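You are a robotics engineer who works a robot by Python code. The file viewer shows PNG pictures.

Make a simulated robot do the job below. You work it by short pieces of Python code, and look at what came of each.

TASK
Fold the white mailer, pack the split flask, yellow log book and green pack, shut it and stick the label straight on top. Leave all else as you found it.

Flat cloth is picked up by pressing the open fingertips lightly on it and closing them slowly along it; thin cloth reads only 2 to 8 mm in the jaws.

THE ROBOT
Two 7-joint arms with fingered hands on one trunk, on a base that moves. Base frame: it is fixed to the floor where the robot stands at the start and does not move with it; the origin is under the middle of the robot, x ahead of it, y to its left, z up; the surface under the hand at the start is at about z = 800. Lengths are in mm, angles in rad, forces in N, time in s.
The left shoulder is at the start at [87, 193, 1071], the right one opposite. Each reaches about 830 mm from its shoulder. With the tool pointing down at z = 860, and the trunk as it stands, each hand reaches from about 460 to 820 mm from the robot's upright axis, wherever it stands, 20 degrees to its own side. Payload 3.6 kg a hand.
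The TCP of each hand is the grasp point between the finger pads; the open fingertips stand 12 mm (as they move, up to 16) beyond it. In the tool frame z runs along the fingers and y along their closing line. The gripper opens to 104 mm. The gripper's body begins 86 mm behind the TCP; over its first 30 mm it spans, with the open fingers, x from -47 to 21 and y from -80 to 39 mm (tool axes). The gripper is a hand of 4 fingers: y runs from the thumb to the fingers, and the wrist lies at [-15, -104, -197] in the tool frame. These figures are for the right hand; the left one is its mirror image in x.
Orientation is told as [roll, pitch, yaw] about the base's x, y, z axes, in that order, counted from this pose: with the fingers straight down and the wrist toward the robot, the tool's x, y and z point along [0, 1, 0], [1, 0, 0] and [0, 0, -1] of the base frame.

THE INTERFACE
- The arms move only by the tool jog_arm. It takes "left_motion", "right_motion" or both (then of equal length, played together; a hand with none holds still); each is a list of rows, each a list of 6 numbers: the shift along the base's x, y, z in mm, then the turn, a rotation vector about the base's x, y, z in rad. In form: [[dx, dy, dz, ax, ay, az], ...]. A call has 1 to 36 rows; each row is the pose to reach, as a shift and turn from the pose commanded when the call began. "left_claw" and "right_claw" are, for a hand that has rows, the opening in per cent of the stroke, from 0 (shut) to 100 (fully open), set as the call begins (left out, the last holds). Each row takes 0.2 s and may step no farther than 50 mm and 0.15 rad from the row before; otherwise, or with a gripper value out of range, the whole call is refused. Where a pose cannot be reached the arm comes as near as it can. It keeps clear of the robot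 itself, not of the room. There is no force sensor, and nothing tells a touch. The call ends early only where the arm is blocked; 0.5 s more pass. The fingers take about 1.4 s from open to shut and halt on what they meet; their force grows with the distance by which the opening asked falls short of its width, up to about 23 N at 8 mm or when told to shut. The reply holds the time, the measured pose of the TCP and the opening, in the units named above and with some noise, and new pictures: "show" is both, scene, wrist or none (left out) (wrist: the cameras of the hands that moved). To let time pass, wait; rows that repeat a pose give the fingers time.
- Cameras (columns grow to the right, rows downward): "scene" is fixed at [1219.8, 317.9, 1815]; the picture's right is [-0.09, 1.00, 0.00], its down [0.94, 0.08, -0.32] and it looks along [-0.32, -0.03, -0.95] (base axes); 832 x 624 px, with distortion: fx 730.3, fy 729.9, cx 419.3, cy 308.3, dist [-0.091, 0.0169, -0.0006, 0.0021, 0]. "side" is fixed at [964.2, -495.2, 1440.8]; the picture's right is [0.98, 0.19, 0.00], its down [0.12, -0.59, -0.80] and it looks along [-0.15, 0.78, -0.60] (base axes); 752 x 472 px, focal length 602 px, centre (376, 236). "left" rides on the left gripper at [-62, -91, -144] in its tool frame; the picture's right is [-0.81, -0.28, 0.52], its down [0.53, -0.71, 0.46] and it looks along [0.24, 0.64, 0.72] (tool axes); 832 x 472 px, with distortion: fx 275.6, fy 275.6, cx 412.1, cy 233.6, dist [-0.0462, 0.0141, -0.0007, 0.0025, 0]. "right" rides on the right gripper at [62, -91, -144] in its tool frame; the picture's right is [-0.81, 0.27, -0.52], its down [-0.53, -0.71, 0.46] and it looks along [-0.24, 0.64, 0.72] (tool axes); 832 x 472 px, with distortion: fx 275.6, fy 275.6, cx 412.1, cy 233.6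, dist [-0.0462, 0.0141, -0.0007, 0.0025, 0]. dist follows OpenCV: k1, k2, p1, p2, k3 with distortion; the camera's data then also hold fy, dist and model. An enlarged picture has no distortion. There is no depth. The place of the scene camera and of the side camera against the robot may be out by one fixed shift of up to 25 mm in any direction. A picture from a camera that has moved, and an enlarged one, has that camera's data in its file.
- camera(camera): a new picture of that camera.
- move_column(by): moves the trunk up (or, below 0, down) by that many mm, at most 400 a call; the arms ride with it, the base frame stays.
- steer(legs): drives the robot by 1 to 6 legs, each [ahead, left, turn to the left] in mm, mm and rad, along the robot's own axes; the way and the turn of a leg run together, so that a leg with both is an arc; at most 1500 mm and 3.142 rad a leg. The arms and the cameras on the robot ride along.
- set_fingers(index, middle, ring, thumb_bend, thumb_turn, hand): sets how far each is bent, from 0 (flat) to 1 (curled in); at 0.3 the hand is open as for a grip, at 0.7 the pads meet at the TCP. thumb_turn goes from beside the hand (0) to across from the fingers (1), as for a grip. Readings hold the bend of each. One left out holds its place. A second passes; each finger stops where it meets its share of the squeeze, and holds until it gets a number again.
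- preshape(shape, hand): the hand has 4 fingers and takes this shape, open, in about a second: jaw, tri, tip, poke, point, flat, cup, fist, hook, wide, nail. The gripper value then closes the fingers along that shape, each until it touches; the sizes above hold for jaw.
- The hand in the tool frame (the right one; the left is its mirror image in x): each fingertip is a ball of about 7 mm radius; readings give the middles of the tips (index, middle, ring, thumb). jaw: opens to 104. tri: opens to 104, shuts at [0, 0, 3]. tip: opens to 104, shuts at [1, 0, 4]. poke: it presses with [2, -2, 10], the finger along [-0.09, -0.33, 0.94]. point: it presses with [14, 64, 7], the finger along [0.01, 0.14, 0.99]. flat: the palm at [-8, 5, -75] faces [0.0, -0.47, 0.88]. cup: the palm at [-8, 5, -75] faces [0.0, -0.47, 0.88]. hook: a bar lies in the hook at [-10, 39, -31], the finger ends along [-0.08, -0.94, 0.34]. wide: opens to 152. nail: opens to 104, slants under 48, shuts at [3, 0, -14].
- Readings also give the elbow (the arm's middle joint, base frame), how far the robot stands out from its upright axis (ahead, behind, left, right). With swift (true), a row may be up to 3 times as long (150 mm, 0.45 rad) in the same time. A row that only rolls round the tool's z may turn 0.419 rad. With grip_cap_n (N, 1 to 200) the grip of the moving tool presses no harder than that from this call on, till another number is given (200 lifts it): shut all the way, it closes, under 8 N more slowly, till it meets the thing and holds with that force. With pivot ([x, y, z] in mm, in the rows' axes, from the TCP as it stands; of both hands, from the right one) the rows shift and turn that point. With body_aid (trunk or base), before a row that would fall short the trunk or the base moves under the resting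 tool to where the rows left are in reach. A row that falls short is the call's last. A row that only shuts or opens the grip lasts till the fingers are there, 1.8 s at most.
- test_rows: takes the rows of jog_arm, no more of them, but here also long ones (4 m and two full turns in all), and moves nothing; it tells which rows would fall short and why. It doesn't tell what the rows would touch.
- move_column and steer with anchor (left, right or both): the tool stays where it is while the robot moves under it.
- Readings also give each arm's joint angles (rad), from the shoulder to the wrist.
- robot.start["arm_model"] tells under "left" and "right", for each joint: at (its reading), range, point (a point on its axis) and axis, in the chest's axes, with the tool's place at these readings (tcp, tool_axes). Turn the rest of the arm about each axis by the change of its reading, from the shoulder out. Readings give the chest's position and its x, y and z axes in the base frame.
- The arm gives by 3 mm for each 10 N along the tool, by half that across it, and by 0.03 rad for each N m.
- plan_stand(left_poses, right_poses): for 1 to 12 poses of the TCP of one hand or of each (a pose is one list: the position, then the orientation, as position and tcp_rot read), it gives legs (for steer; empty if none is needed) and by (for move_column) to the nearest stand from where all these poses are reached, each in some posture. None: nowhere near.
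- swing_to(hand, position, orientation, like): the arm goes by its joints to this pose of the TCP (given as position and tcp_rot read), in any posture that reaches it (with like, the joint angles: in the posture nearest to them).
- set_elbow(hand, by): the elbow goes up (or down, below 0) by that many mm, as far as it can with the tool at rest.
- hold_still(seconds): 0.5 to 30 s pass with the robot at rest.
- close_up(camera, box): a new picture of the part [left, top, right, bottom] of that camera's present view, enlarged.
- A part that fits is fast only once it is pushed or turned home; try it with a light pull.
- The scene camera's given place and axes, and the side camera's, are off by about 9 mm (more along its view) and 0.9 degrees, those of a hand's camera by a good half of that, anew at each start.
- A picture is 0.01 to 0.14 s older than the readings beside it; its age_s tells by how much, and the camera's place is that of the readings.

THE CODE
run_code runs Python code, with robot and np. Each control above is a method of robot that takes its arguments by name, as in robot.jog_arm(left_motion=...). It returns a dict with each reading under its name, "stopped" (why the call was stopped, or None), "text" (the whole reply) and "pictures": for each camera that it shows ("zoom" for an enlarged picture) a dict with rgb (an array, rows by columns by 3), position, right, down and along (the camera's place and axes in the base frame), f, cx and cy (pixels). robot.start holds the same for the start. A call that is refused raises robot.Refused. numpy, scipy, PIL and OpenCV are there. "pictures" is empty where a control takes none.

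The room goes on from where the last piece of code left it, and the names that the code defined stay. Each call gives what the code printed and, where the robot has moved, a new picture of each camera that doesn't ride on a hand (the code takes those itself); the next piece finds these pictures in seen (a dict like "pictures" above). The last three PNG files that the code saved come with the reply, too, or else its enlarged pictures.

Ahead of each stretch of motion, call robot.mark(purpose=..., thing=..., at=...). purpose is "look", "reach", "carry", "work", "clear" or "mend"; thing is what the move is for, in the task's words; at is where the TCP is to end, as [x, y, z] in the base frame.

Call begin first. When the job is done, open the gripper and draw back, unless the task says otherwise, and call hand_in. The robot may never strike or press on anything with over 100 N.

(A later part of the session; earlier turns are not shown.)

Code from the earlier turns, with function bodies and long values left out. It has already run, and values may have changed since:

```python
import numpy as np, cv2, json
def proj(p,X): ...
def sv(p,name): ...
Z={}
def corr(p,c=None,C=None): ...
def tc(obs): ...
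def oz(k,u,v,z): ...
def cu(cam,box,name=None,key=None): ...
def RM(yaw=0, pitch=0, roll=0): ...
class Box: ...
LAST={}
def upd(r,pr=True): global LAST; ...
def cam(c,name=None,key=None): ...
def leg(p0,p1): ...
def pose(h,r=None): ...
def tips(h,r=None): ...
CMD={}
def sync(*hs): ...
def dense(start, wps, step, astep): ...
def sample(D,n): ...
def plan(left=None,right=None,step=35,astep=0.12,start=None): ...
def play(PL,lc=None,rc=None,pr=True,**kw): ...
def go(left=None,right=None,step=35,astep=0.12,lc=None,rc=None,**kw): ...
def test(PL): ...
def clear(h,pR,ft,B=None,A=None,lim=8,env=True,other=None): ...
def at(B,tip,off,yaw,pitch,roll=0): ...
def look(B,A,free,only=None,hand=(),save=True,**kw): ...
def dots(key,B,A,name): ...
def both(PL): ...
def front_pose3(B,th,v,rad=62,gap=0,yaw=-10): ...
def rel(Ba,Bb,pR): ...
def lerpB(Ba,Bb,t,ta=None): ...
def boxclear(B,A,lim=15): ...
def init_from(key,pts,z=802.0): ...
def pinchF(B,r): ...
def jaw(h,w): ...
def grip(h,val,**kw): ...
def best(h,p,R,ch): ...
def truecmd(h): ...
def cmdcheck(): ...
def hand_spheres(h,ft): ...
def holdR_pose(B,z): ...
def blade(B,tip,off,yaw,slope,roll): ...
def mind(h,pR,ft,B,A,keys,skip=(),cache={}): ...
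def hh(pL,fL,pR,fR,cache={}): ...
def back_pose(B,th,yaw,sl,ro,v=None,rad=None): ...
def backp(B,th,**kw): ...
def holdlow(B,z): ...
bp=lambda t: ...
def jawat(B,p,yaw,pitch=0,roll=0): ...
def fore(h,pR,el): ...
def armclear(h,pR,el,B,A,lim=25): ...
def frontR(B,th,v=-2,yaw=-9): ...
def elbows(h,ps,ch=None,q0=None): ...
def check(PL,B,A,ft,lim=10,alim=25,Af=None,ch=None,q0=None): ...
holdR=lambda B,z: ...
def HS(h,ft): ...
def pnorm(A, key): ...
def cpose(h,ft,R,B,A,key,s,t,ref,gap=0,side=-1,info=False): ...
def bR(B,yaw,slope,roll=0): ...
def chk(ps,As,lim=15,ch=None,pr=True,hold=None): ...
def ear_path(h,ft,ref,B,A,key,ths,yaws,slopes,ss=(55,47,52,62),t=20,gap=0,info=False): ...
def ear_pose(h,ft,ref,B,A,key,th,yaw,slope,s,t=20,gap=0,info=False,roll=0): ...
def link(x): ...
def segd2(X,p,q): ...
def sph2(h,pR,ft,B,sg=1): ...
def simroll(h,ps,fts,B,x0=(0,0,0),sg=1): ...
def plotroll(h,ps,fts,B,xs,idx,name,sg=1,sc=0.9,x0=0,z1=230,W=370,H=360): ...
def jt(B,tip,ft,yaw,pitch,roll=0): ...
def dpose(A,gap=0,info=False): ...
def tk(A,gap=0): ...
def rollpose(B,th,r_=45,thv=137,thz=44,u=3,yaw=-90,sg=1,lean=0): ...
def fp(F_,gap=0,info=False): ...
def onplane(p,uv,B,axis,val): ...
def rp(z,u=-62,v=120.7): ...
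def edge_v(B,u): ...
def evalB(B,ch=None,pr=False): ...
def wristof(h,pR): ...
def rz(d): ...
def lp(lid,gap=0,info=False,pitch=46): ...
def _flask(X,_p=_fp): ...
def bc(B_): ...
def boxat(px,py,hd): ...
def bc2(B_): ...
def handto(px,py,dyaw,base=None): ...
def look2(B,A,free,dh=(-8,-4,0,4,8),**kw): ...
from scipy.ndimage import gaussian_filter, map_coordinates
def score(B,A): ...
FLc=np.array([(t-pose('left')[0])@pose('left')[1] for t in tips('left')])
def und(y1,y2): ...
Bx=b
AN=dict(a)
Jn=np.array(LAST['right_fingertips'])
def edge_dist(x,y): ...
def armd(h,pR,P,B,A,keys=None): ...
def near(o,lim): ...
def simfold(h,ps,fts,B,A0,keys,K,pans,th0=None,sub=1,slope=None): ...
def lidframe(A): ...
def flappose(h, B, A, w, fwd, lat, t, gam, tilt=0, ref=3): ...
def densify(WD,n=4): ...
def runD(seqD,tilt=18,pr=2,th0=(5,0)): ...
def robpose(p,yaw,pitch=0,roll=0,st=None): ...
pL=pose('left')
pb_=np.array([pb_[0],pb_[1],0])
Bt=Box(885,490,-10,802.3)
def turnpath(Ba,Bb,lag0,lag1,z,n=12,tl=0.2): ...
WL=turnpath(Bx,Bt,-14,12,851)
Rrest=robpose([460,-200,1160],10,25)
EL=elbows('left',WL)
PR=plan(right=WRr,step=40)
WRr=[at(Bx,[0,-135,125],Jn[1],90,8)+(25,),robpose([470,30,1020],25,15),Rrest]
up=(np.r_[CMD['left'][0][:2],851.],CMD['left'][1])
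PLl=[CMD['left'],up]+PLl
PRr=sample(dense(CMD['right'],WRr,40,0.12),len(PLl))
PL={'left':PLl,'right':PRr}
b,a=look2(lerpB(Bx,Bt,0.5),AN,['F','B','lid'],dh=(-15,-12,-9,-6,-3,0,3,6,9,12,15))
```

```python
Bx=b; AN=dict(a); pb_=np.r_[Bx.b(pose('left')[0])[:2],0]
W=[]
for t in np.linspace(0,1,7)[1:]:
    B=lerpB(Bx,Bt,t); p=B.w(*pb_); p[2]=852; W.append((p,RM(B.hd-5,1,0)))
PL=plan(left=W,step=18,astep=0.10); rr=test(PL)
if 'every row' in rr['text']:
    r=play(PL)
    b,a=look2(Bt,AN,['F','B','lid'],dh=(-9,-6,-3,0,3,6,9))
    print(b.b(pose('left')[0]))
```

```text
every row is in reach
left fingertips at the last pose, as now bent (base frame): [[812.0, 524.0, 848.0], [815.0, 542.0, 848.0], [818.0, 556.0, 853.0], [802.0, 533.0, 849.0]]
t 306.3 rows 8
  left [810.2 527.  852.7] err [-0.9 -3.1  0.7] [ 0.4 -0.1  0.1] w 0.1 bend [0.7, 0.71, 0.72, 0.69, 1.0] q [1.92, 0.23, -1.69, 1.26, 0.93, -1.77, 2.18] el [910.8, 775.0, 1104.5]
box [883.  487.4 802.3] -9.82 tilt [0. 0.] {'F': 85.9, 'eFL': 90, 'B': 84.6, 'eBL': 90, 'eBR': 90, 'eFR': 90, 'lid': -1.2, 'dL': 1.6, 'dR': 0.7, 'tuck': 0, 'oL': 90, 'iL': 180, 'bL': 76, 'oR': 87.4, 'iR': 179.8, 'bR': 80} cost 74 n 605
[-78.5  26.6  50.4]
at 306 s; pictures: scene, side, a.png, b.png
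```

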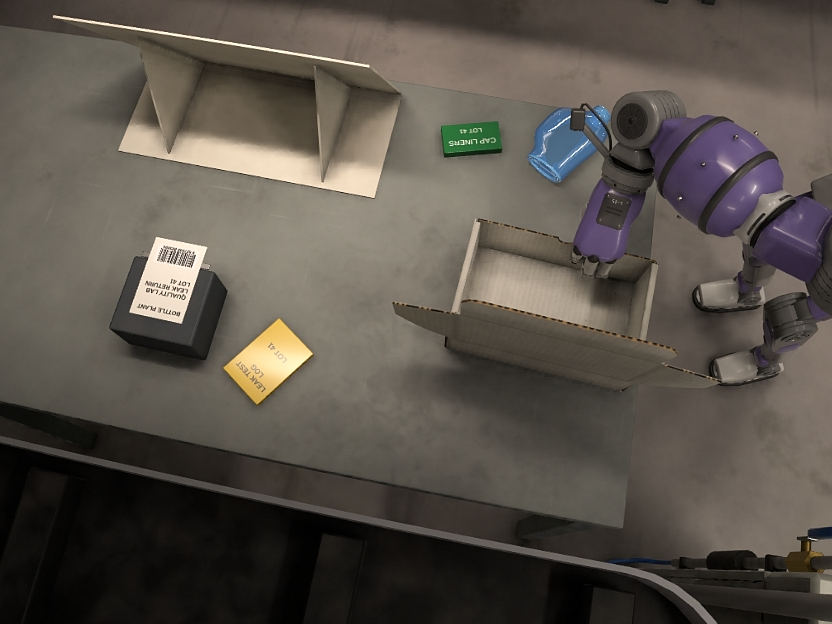

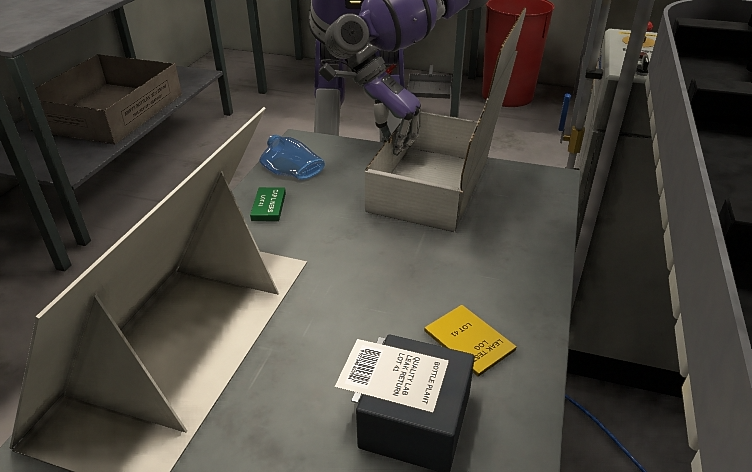

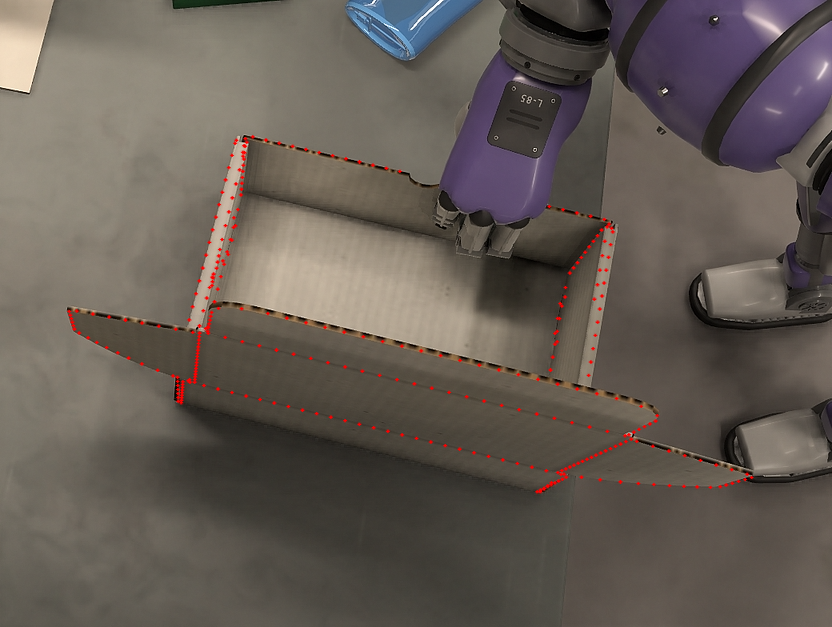

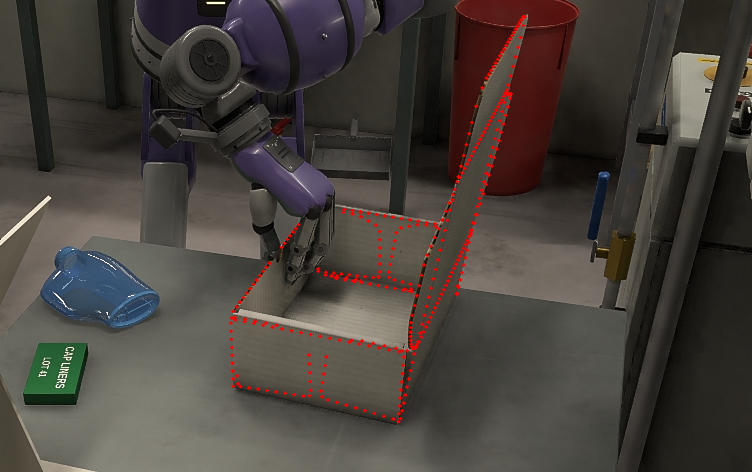

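```python
Bx=b; AN=dict(a); cam('side',key='D'); cam('scene',key='S')
for uv in [(60,268),(133,250),(228,116),(266,92),(296,58),(455,115),(510,100)]: print(uv,oz('D',*uv,0))
print('top corner',oz('D',5,50,800),oz('D',205,0,800))
print(LAST['stands out'])
S1=(200,385,-10)
p0=LAST['robot x, y, heading']
wp=[p0,(330,985,np.radians(-50)),(185,690,np.radians(-15)),(S1[0],S1[1],np.radians(S1[2]))]
legs=[leg(a_,b_) for a_,b_ in zip(wp[:-1],wp[1:])]; print(np.round(legs,2))
def sweep(p0,legs,n=8):
    x,y,h=p0; out=[]
    for a_,l_,t_ in legs:
        for i in range(n):
            hm=h+t_/n/2; x+=(a_*np.cos(hm)-l_*np.sin(hm))/n; y+=(a_*np.sin(hm)+l_*np.cos(hm))/n; h+=t_/n; out.append((x,y,h))
    return out
for x,y,h in sweep(p0,legs)[1::2]: print(round(x),round(y),round(np.degrees(h)),'edge',round(edge_dist(x,y)))
```

```text
(60, 268) [-487.1  947.5    0. ]
(133, 250) [-277.7 1093.8    0. ]
(228, 116) [-356.9 2237.2    0. ]
(266, 92) [-260.4 2566.9    0. ]
(296, 58) [-245.5 3103.3    0. ]
(455, 115) [ 822.9 2465.4    0. ]
(510, 100) [1106.1 2707.2    0. ]
top corner [-404.8  988.3  800. ] [ -38.5 1553.8  800. ]
[640.0, 261.0, 305.0, 552.0]
[[  -9.7 -307.4    0.5]
 [  36.8 -331.8    0.6]
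 [  80.7 -294.6    0.1]]
534 1089 -72 edge 422
462 1063 -65 edge 405
393 1028 -57 edge 392
330 985 -50 edge 385
277 920 -41 edge 370
235 849 -32 edge 361
204 771 -24 edge 358
185 690 -15 edge 362
186 614 -14 edge 352
189 537 -12 edge 341
194 461 -11 edge 329
200 385 -10 edge 315
at 306 s; pictures: none, as the robot has not moved
```

```python
p0_,R0_=CMD['left']
Ltr=robpose([414,186,955],59,0)
robot.mark(purpose='clear',thing='white mailer',at=Ltr[0].tolist())
PL=plan(left=[(p0_+[0,0,62],R0_,25),(p0_+[5,40,95],R0_),Ltr],step=40); PL['left']=[CMD['left']]+PL['left']
r=play(PL,lc=100)
if not r['stopped']:
    robot.mark(purpose='reach',thing='split flask',at=[640,496,955])
    r=upd(robot.steer(legs=legs)); print(r['robot x, y, heading'],r['chest position']); sync(); cmdcheck()
```

```text
t 313.4 rows 9
  left [866.6 733.3 956.5] err [1.  2.7 1.5] [-0.1  0.1 -0.1] w 97.6 bend [0.31, 0.3, 0.3, 0.34, 0.97] q [2.48, 0.73, -2.02, 2.35, 1.33, -1.79, 2.59] el [1037.1, 865.8, 1239.4]
t 322.9 stopped None
  left [623.0, 493.7, 954.7] [0.1, 0.1, 48.4] w 97.6 q [2.48, 0.72, -2.02, 2.35, 1.33, -1.79, 2.59] el [560.9, 703.1, 1239.7]
  right [597.3, 105.1, 1160.1] [-0.1, -25.0, -0.6] w 29.2 q [2.64, 1.34, -1.55, 2.44, 1.19, -1.22, 1.05] el [248.5, -123.7, 1209.2]
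[182.8, 384.4, -0.188] [239.0, 376.0, 1165.6]
left true-mine [0.9 1.6 0.8]
right true-mine [ 0.1  0.8 -0. ]
at 323 s; pictures: scene, side
```

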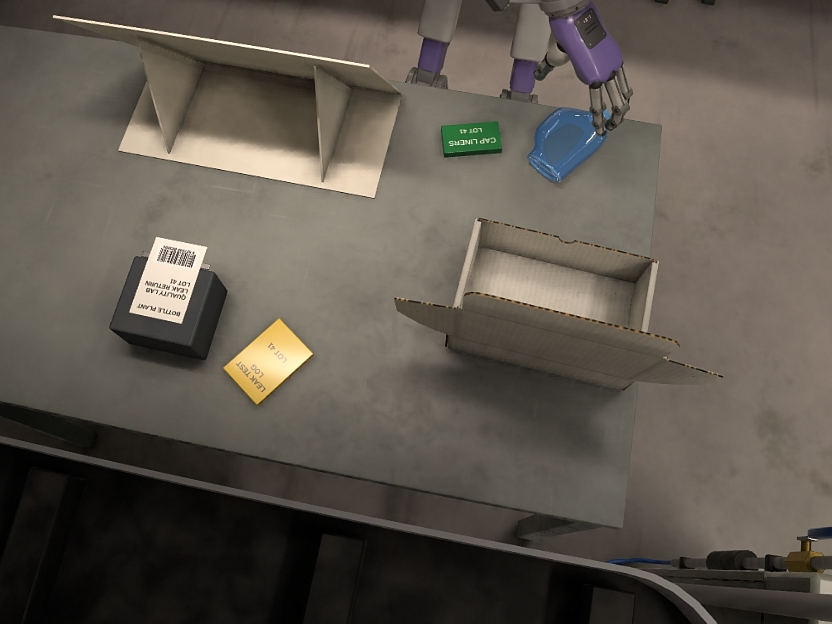

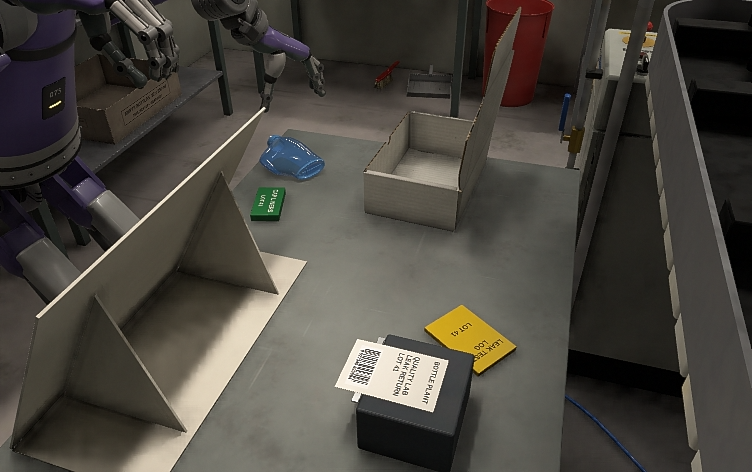

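```python
b,a=look(Bx,AN,['F','B','lid','oL','oR'],hand=('left',),save=False); Bx=b; AN=dict(a)
cu('scene',[515,90,635,195],'a.png',key='FA'); cu('side',[245,125,340,190],'b.png',key='FB'); cam('left','c.png',key='left')
```

```text
box [881.2 488.  802.3] -9.76 tilt [0. 0.] {'F': 87.7, 'eFL': 90, 'B': 85.0, 'eBL': 90, 'eBR': 90, 'eFR': 90, 'lid': -0.1, 'dL': 1.6, 'dR': 0.7, 'tuck': 0, 'oL': 87.2, 'iL': 180, 'bL': 76, 'oR': 89.8, 'iR': 179.8, 'bR': 80} cost 108 n 912
at 328 s; pictures: a.png, b.png, c.png
```

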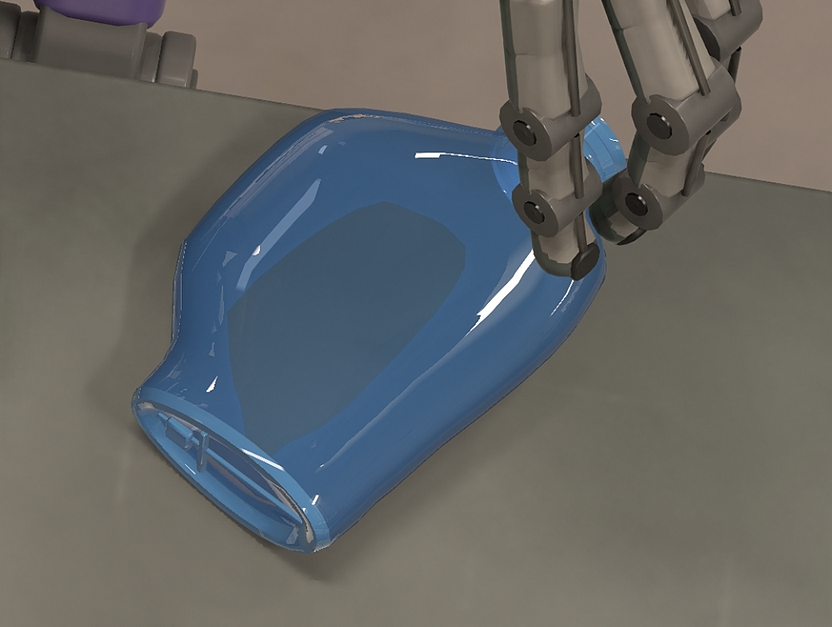

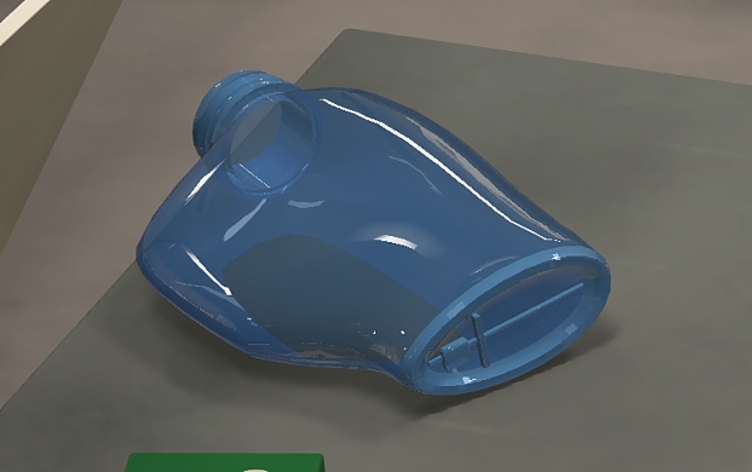

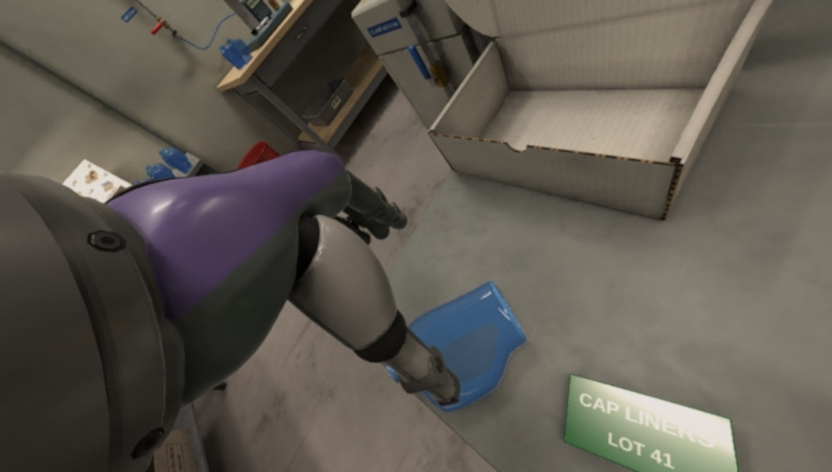

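```python
print(tc([('FA',137,405),('FB',415,380)]),tc([('FA',320,543),('FB',606,272)]),tc([('FA',320,543),('FB',606,272),('left',492,284)]),tc([('FA',137,405),('FB',415,380),('left',524,341)]))
cu('left',[375,265,545,425],'c.png',key='FC')
def mask(key):
    im=Z[key]['rgb'].astype(float); return gaussian_filter(im[...,2]-im[...,0],1.2)>14
MK={k:mask(k) for k in('FA','FB','FC')}
# visual hull
gx,gy,gz=np.meshgrid(np.arange(-15,160,2.),np.arange(-66,67,2.),np.arange(799,860,2.),indexing='ij')
ax=np.array([np.cos(np.radians(139)),np.sin(np.radians(139))]); ay=np.array([np.cos(np.radians(49)),np.sin(np.radians(49))]); o0=np.array([653,478.])
X=np.c_[o0+gx.reshape(-1,1)*ax+gy.reshape(-1,1)*ay,gz.ravel()]; ok=np.ones(len(X),bool)
for k in('FA','FB','FC'):
    q=corr(Z[k]); uv=proj(q,X).round().astype(int); m=MK[k].copy()
    if k=='FA': m[:285,495:720]=True
    if k=='FC':
        pts=np.array([[0,0],[200,0],[200,330],[330,370],[420,500],[420,600],[0,600]])*[m.shape[1]/832,m.shape[0]/624]; continue
    H,W=m.shape; inb=(uv[:,0]>=0)&(uv[:,0]<W)&(uv[:,1]>=0)&(uv[:,1]<H); v=np.zeros(len(X),bool); v[inb]=m[uv[inb,1],uv[inb,0]]; ok&=v
V=ok.reshape(gx.shape)
for i in range(5,80,4):
    s_=V[i]; 
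    if s_.any():
        row=[]
        for z in(807,813,819,825,831):
            k=int((z-799)/2); yy=gy[i,:,0][s_[:,k]]; row.append((int(yy.min()),int(yy.max())) if len(yy) else None)
        print(gx[i,0,0],row)
```

```text
(array([632.9, 453.8, 811.4]), [0.22017103364336585, 0.22017103364349827]) (array([673.8, 501. , 820.7]), [0.7539817422698095, 0.7539817422699072]) (array([672.5, 503.2, 819.3]), [2.2414287809401037, 0.3860197424934969, 1.9548678910321597]) (array([631.4, 457. , 809.5]), [2.908087780746011, 0.6502496424008178, 3.0229734480473907])
-5.0 [(-4, 2), (-26, 22), (-30, 28), (-30, 28), (-28, 24)]
3.0 [(-30, 28), (-34, 30), (-32, 32), (-30, 30), (-28, 26)]
11.0 [(-32, 30), (-34, 30), (-32, 32), (-32, 30), (-32, 26)]
19.0 [(-34, 30), (-36, 30), (-38, 32), (-38, 32), (-40, 26)]
27.0 [(-42, 30), (-44, 32), (-44, 32), (-46, 32), (-46, 26)]
35.0 [(-50, 30), (-50, 32), (-50, 32), (-50, 32), (-50, 26)]
43.0 [(-54, 30), (-54, 32), (-54, 32), (-52, 32), (-50, 28)]
51.0 [(-56, 30), (-56, 32), (-54, 34), (-54, 32), (-52, 28)]
59.0 [(-56, 30), (-58, 32), (-56, 32), (-54, 34), (-52, 30)]
67.0 [(-56, 32), (-58, 34), (-56, 32), (-54, 34), (-52, 30)]
75.0 [(-58, 32), (-58, 34), (-56, 34), (-54, 36), (-52, 30)]
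83.0 [(-58, 32), (-58, 34), (-56, 34), (-54, 36), (-52, 30)]
91.0 [(-58, 32), (-58, 34), (-56, 34), (-52, 36), (-48, 30)]
99.0 [(-56, 32), (-56, 32), (-52, 32), (-48, 34), (-42, 28)]
107.0 [(-54, 30), (-50, 30), (-44, 30), (-38, 34), (-30, 26)]
115.0 [(-48, 28), (-40, 30), (-32, 36), (-26, 32), (-16, 22)]
123.0 [(-36, 34), (-28, 38), (-20, 38), (-18, 30), (-20, 12)]
131.0 [(-24, 42), (-22, 44), (-18, 36), (-20, 22), (-18, 10)]
139.0 [(-22, 48), (-14, 42), (-16, 30), (-14, 16), (-10, 8)]
at 330 s; pictures: c.png
```

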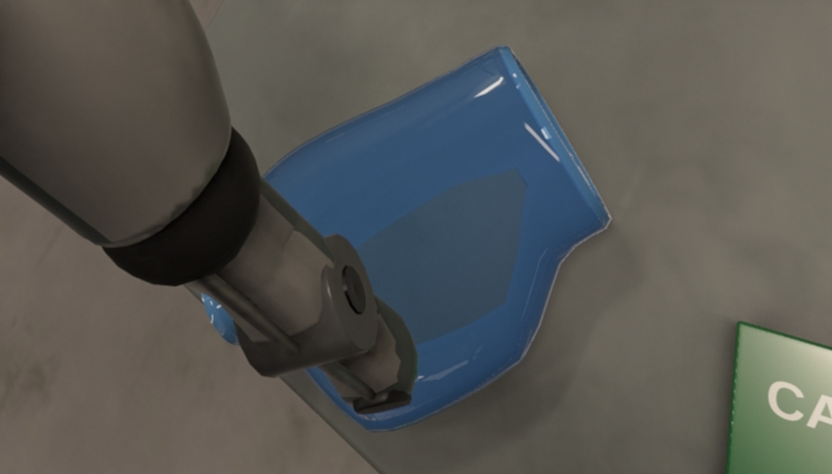

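```python
J100=jaw('left',104); print(LAST['left_fingertips'])
gF=(np.array([593.5,515.2,816.0]),RM(49,4,0))
print([ (gF[0]+gF[1]@j).round(1) for j in J100])
Wg=[(gF[0]+[3,-3,70],gF[1]),(gF[0]+[0,0,35],gF[1],22),gF+(14,)]
PL=plan(left=Wg,step=35)
plF=jawat(Bx,[3,-40,816-798.8],0,4)
Wc=[(gF[0]+[0,0,30],gF[1],15),(gF[0]+[25,-5,95],RM(44,4,0),30),jawat(Bx,[-120,-20,128],15,4),jawat(Bx,[-15,-40,125],0,4),jawat(Bx,[3,-40,95],0,4)+(25,),jawat(Bx,[3,-40,40],0,4)+(20,)]
PLc=plan(left=Wc,step=35,start={'left':gF})
test({'left':PL['left']+PLc['left']+[plF]})
check(PL,Bx,AN,{'left':J100,'right':Jn},lim=15)
for w in (91,104): print(w,clear('left',plF,jaw('left',w),Bx,AN,lim=20))
EL=elbows('left',PL['left']+PLc['left']); print(EL[-1])
```

```text
[[-5.4, 56.4, 3.4], [10.4, 59.3, 4.7], [26.7, 58.3, 0.2], [0.5, -58.5, 2.5]]
[array([636.8, 555.9, 816.1]), array([624. , 567.1, 815.6]), array([612. , 578.4, 820.2]), array([554.4, 470.2, 809.1])]
every row is in reach
left fingertips at the last pose, as now bent (base frame): [[933.0, 434.0, 821.0], [938.0, 450.0, 820.0], [941.0, 466.0, 824.0], [820.0, 460.0, 814.0]]
3 L flask:middle_tip 10  
4 L flask:middle_tip -4  
5 L flask:index3 -8 (index2 -1)  
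6 L table:thumb_tip 3; flask:index2 -8  
91 base:thumb_tip 3; F:thumb2 19; B:middle2 11; table:thumb_tip 7
104 base:thumb_tip 3; F:thumb_tip 16; B:middle2 7; table:thumb_tip 6
(array([ 587.6,  665.2, 1171.4]), array([ 2.2,  0.6, -2.2,  1.4,  1. , -0.7,  1.3]), np.float64(0.0006223947194728833))
at 332 s; pictures: scene, side
```

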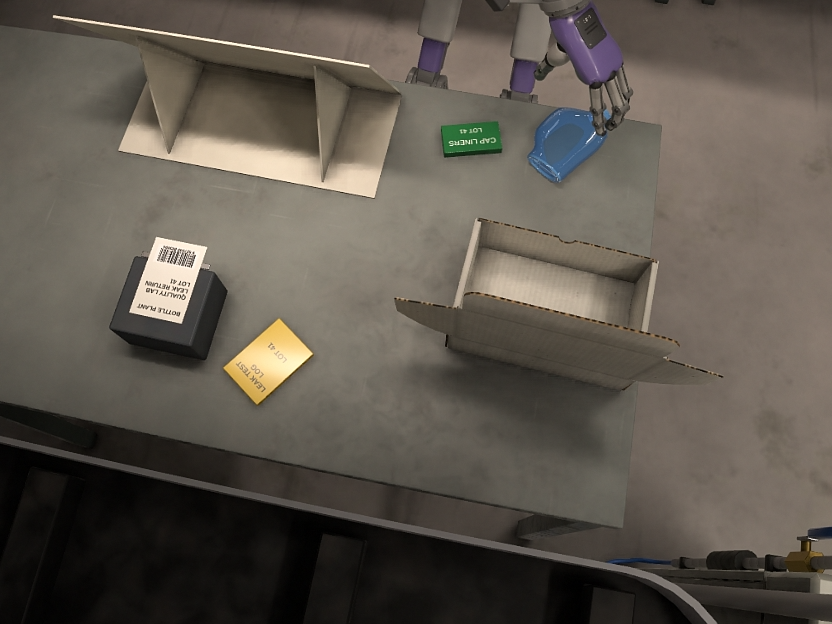

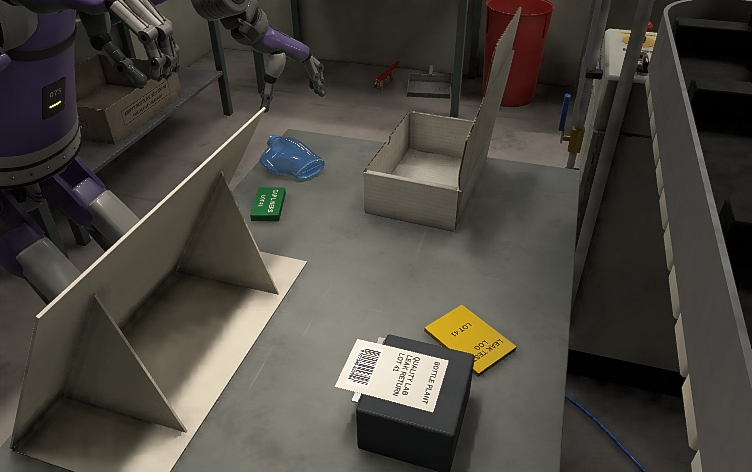

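```python
robot.mark(purpose='reach',thing='split flask',at=gF[0].tolist())
r=go(left=Wg[:2],step=35)
cu('scene',[500,75,650,205],'a.png',key='FA'); cu('side',[225,95,360,190],'b.png',key='FB'); cam('left','c.png',key='left')
# where the tips will pass, drawn at the flask's edge height
for k,n in(('FA','a.png'),('FB','b.png'),('left','c.png')):
    q=corr(Z[k]); im=q['rgb'].copy()
    for j in LAST['left_fingertips']:
        for X,c in((gF[0]+gF[1]@np.array(j),(255,0,0)),(pose('left')[0]+pose('left')[1]@np.array(j),(0,255,0))):
            uv=proj(q,X)[0]; rad=7*q['f']/((X-q['position'])@q['along']); cv2.circle(im,(int(uv[0]),int(uv[1])),int(rad),c,1,cv2.LINE_AA)
    sv(im,n)
```

```text
t 332.9 rows 4
  left [594.9 516.3 850.8] err [ 1.4  1.1 -0.2] [-0.2 -0.2 -0.2] w 97.6 bend [0.31, 0.3, 0.3, 0.34, 0.97] q [2.24, 0.65, -2.22, 2.4, 1.02, -1.8, 2.86] el [578.9, 679.9, 1176.5]
at 334 s; pictures: scene, side, a.png, b.png, c.png
```

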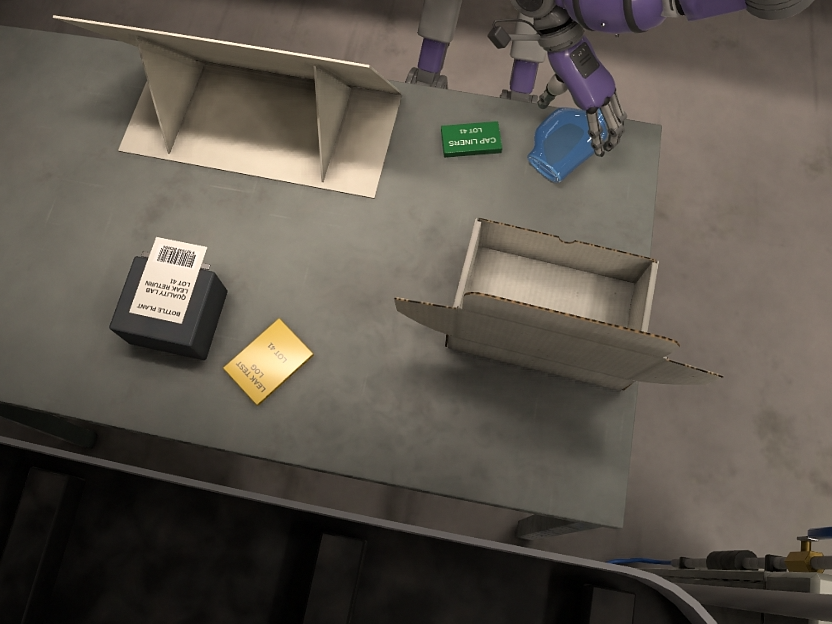

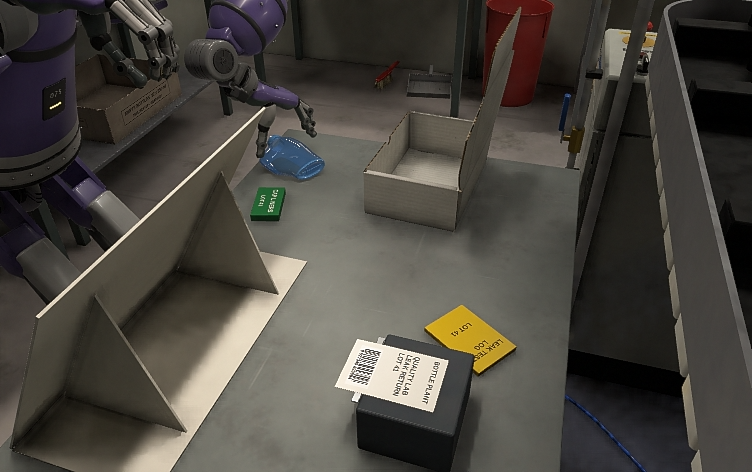

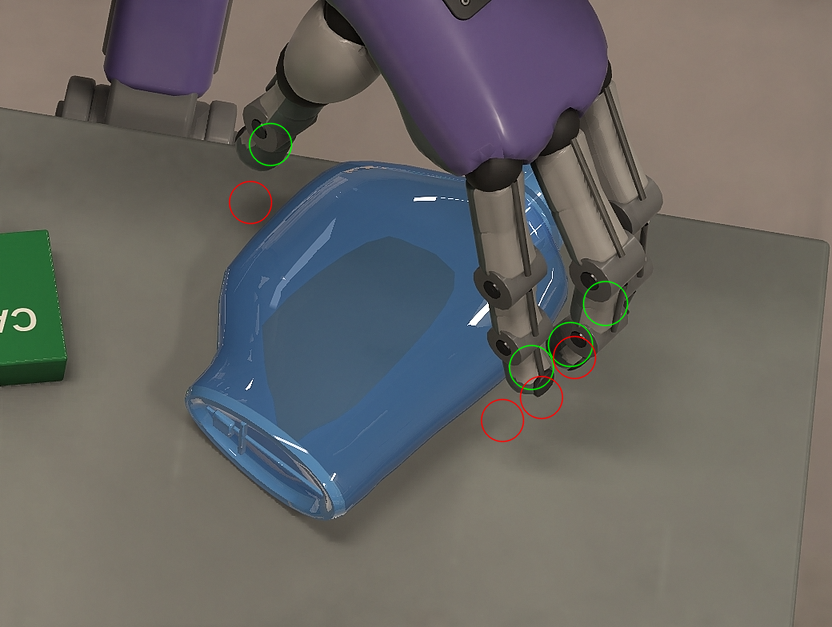

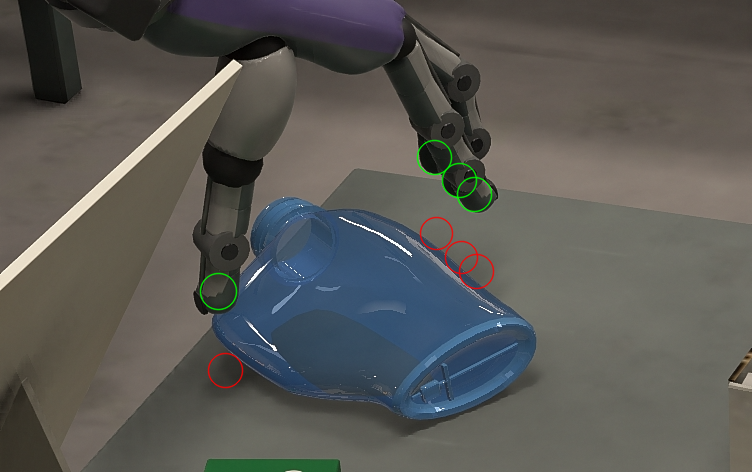

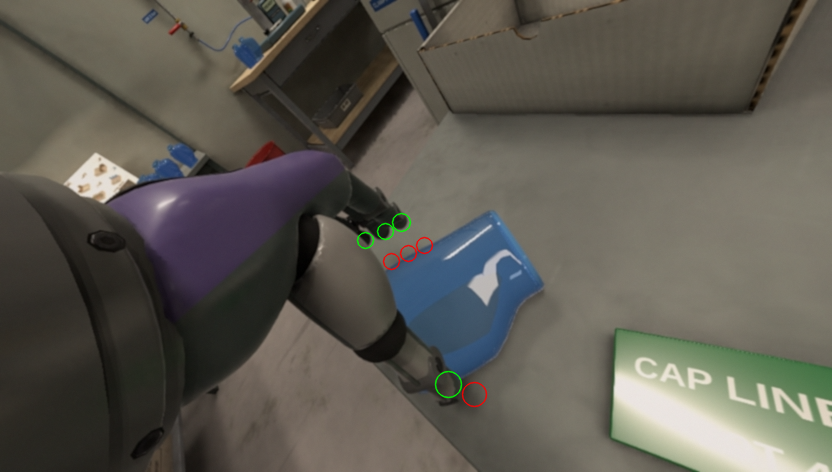

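```python
r=go(left=[(gF[0]+[-0.5,-0.5,0.5],gF[1],13)])
if not r['stopped']:
    r=grip('left',0,grip_cap_n=10)
print(r['left_fingertips'],tips('left'))
cu('scene',[500,75,650,205],'a.png',key='FA'); cu('side',[225,95,360,190],'b.png',key='FB'); cam('left','c.png',key='left')
```

```text
t 336.6 rows 3
  left [592.6 516.  815.6] err [-0.4  1.3 -0.9] [-0.1 -0.1 -0.2] w 97.6 bend [0.31, 0.3, 0.3, 0.34, 0.97] q [2.15, 0.63, -2.26, 2.34, 0.92, -1.77, 2.88] el [581.0, 673.8, 1154.6]
t 337.5 rows 1
  left [593.9 516.2 816.9] err [0.9 1.5 0.4] [-0.2 -0.2 -0.2] w 92.0 bend [0.32, 0.38, 0.37, 0.34, 0.97] q [2.15, 0.63, -2.26, 2.35, 0.93, -1.77, 2.88] el [581.0, 673.8, 1154.6]
[[-6.7, 55.3, 3.7], [10.8, 48.9, 4.1], [26.8, 49.9, 0.1], [-0.7, -55.8, 3.1]] [[635.4 553.5 817.1]
 [618.1 560.2 816.2]
 [606.5 571.3 820.2]
 [557.9 474.  809.9]]
at 337 s; pictures: scene, side, a.png, b.png, c.png
```

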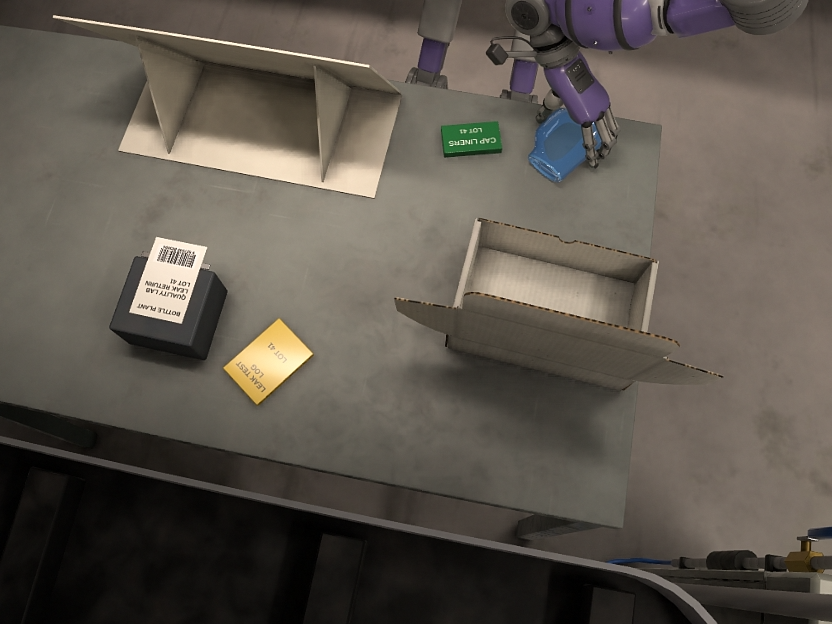

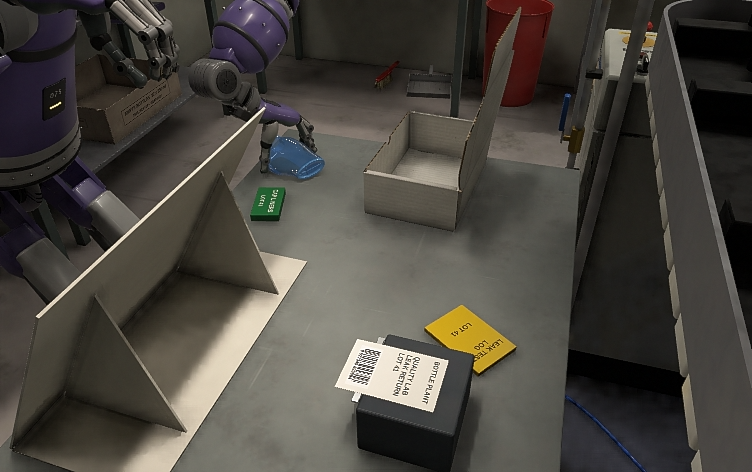

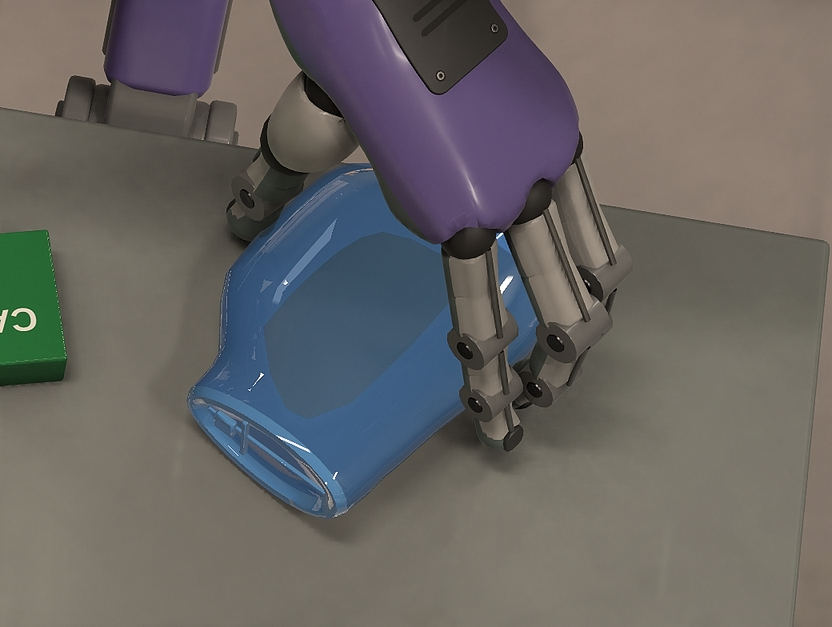

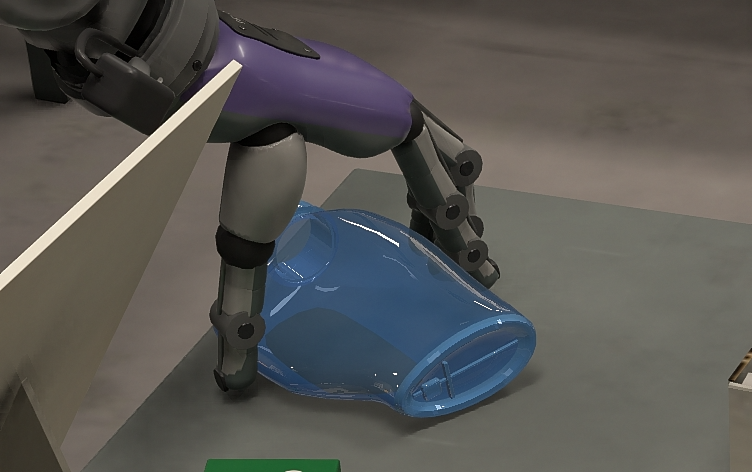

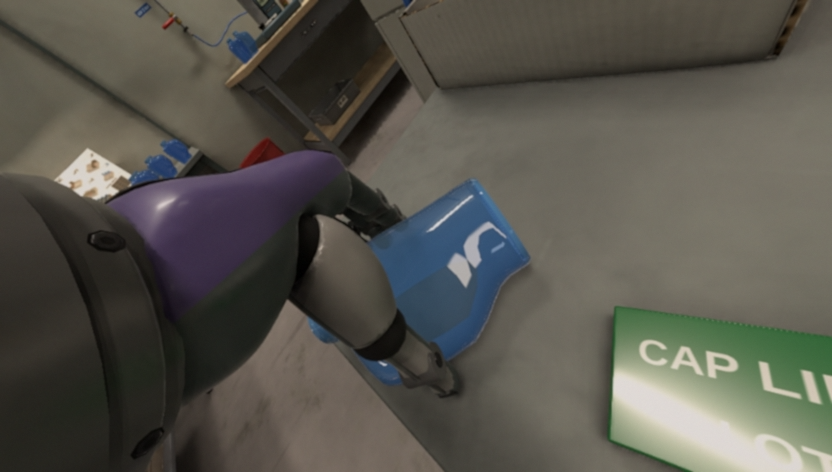

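```python
r=upd(robot.hold_still(seconds=0.5),False); print(r['left_fingertips'],r['left_bend'],r['left_gripper_width'])
cu('scene',[500,75,650,205],'a.png',key='FA'); cam('left','c.png',key='left')
```

```text
[[-5.9, 52.9, 4.2], [10.8, 48.9, 4.1], [26.8, 49.9, 0.1], [-0.8, -53.0, 3.2]] [0.34, 0.38, 0.37, 0.35, 0.98] 90.4
at 338 s; pictures: scene, side, a.png, c.png
```

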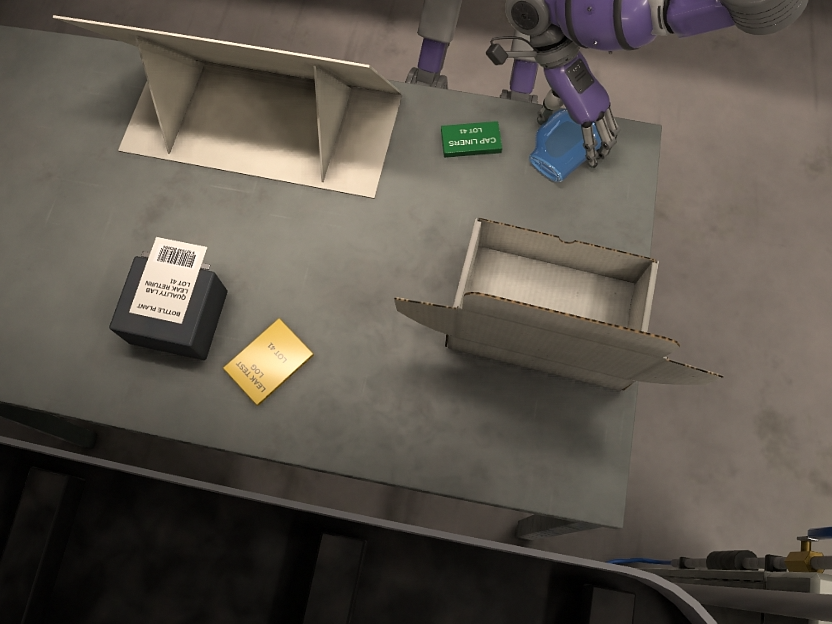

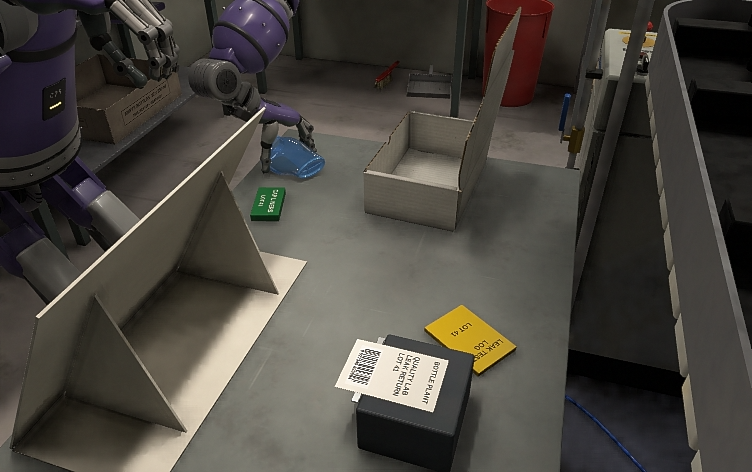

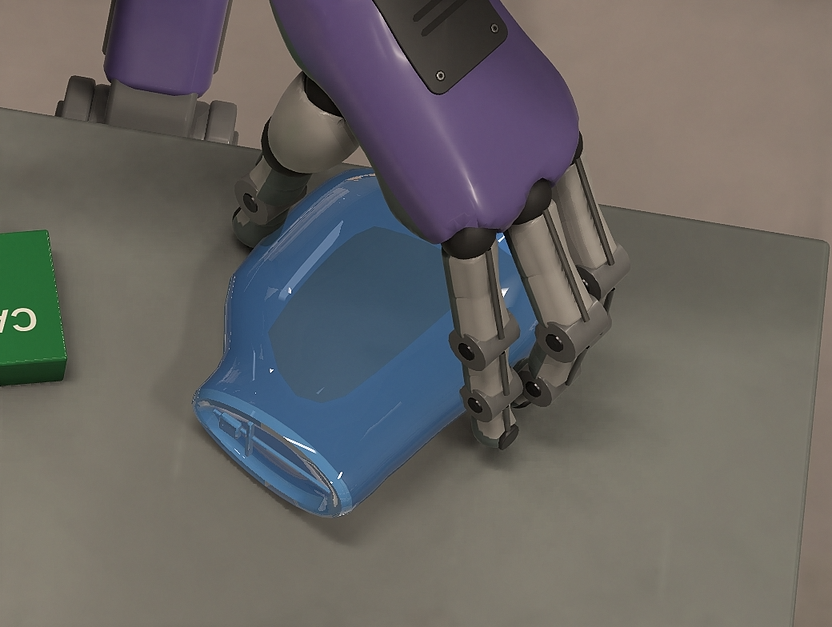

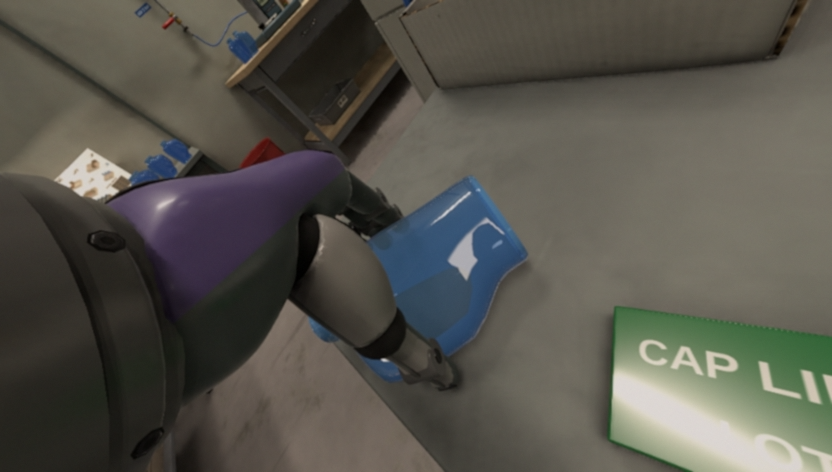

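```python
r=upd(robot.hold_still(seconds=0.8),False); print(r['left_fingertips'],r['left_bend'],r['left_gripper_width'])
cu('scene',[500,75,650,205],'a.png',key='FA'); cu('side',[225,95,360,190],'b.png',key='FB'); cam('left','c.png',key='left')
```

```text
[[-5.9, 52.9, 4.2], [11.6, 48.2, 3.8], [26.8, 49.9, 0.1], [-0.1, -51.9, 2.7]] [0.35, 0.38, 0.38, 0.35, 0.98] 89.3
at 339 s; pictures: scene, side, a.png, b.png, c.png
```

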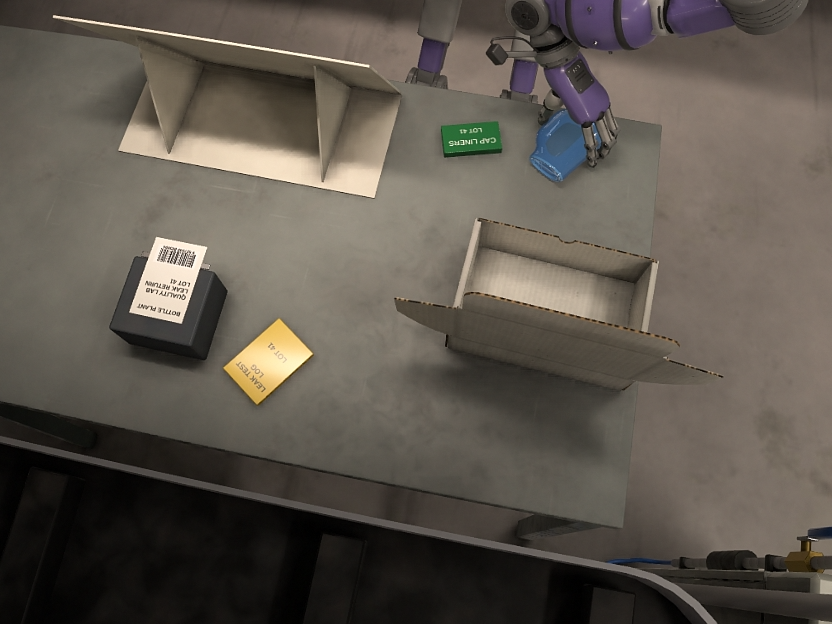

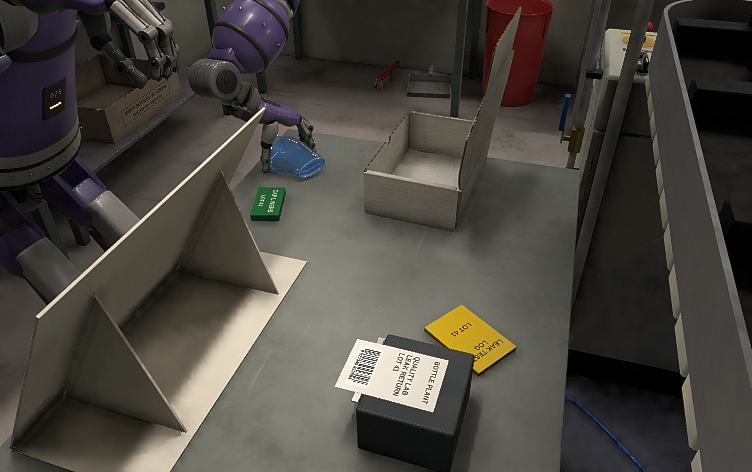

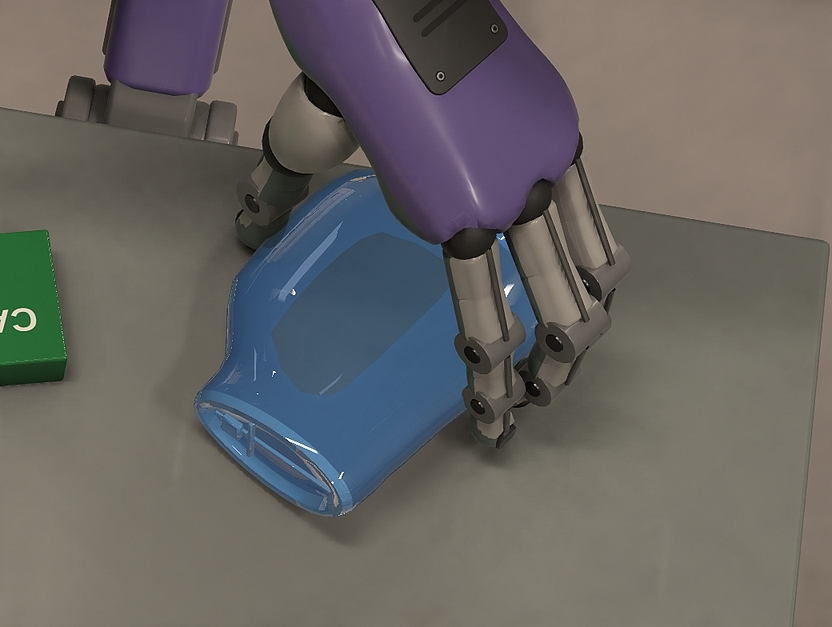

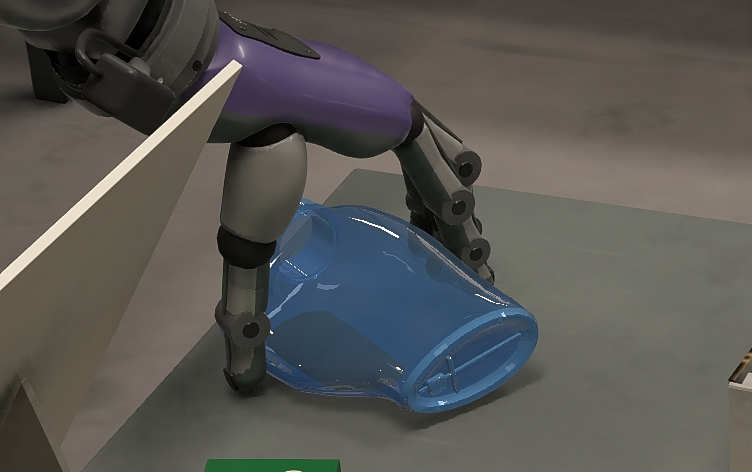

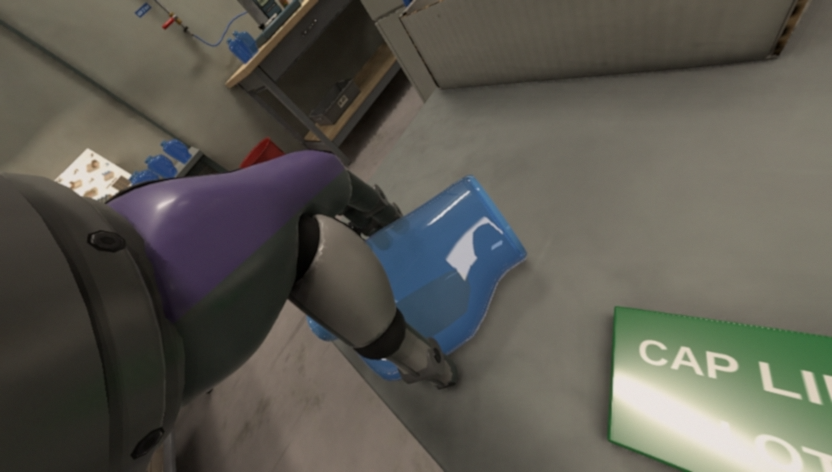

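```python
robot.mark(purpose='carry',thing='split flask',at=plF[0].tolist())
r=go(left=[(gF[0]+[0,0,10],gF[1],6),(gF[0]+[2,0,34],gF[1],14)])
print(r['left_fingertips'])
p=cam('left',key='left'); im=p['rgb'].astype(float); m=(im[...,2]-im[...,0])>25; m[:150]=False; ys,xs_=np.nonzero(m); print('blue px',len(ys),xs_.mean(),ys.mean())
if r['left_gripper_width']>82 and len(ys)>6000:
    r=go(left=Wc[1:4],step=35,astep=0.11)
cu('scene',[420,150,700,380],'a.png',key='FA'); cu('side',[330,20,560,240],'b.png',key='FB'); cam('left','c.png',key='left')
```

```text
t 339.9 rows 4
  left [595.  516.7 849.9] err [-0.5  1.5 -0.1] [-0.2 -0.2 -0.2] w 89.3 bend [0.35, 0.38, 0.38, 0.35, 0.98] q [2.22, 0.67, -2.21, 2.4, 1.0, -1.81, 2.84] el [579.4, 685.1, 1173.2]
[[-5.9, 52.9, 4.2], [11.6, 48.2, 3.8], [26.8, 49.9, 0.1], [-0.1, -51.9, 2.7]]
blue px 16190 428.50074119827053 261.2543545398394
t 343.0 rows 12
  left [856.7 450.4 928. ] err [-2.9 -0.7  0.7] [ 0.  -0.1 -0.1] w 89.9 bend [0.35, 0.39, 0.38, 0.34, 0.98] q [2.35, 0.71, -2.1, 1.6, 1.06, -0.83, 1.2] el [569.7, 696.9, 1207.8]
at 343 s; pictures: scene, side, a.png, b.png, c.png
```

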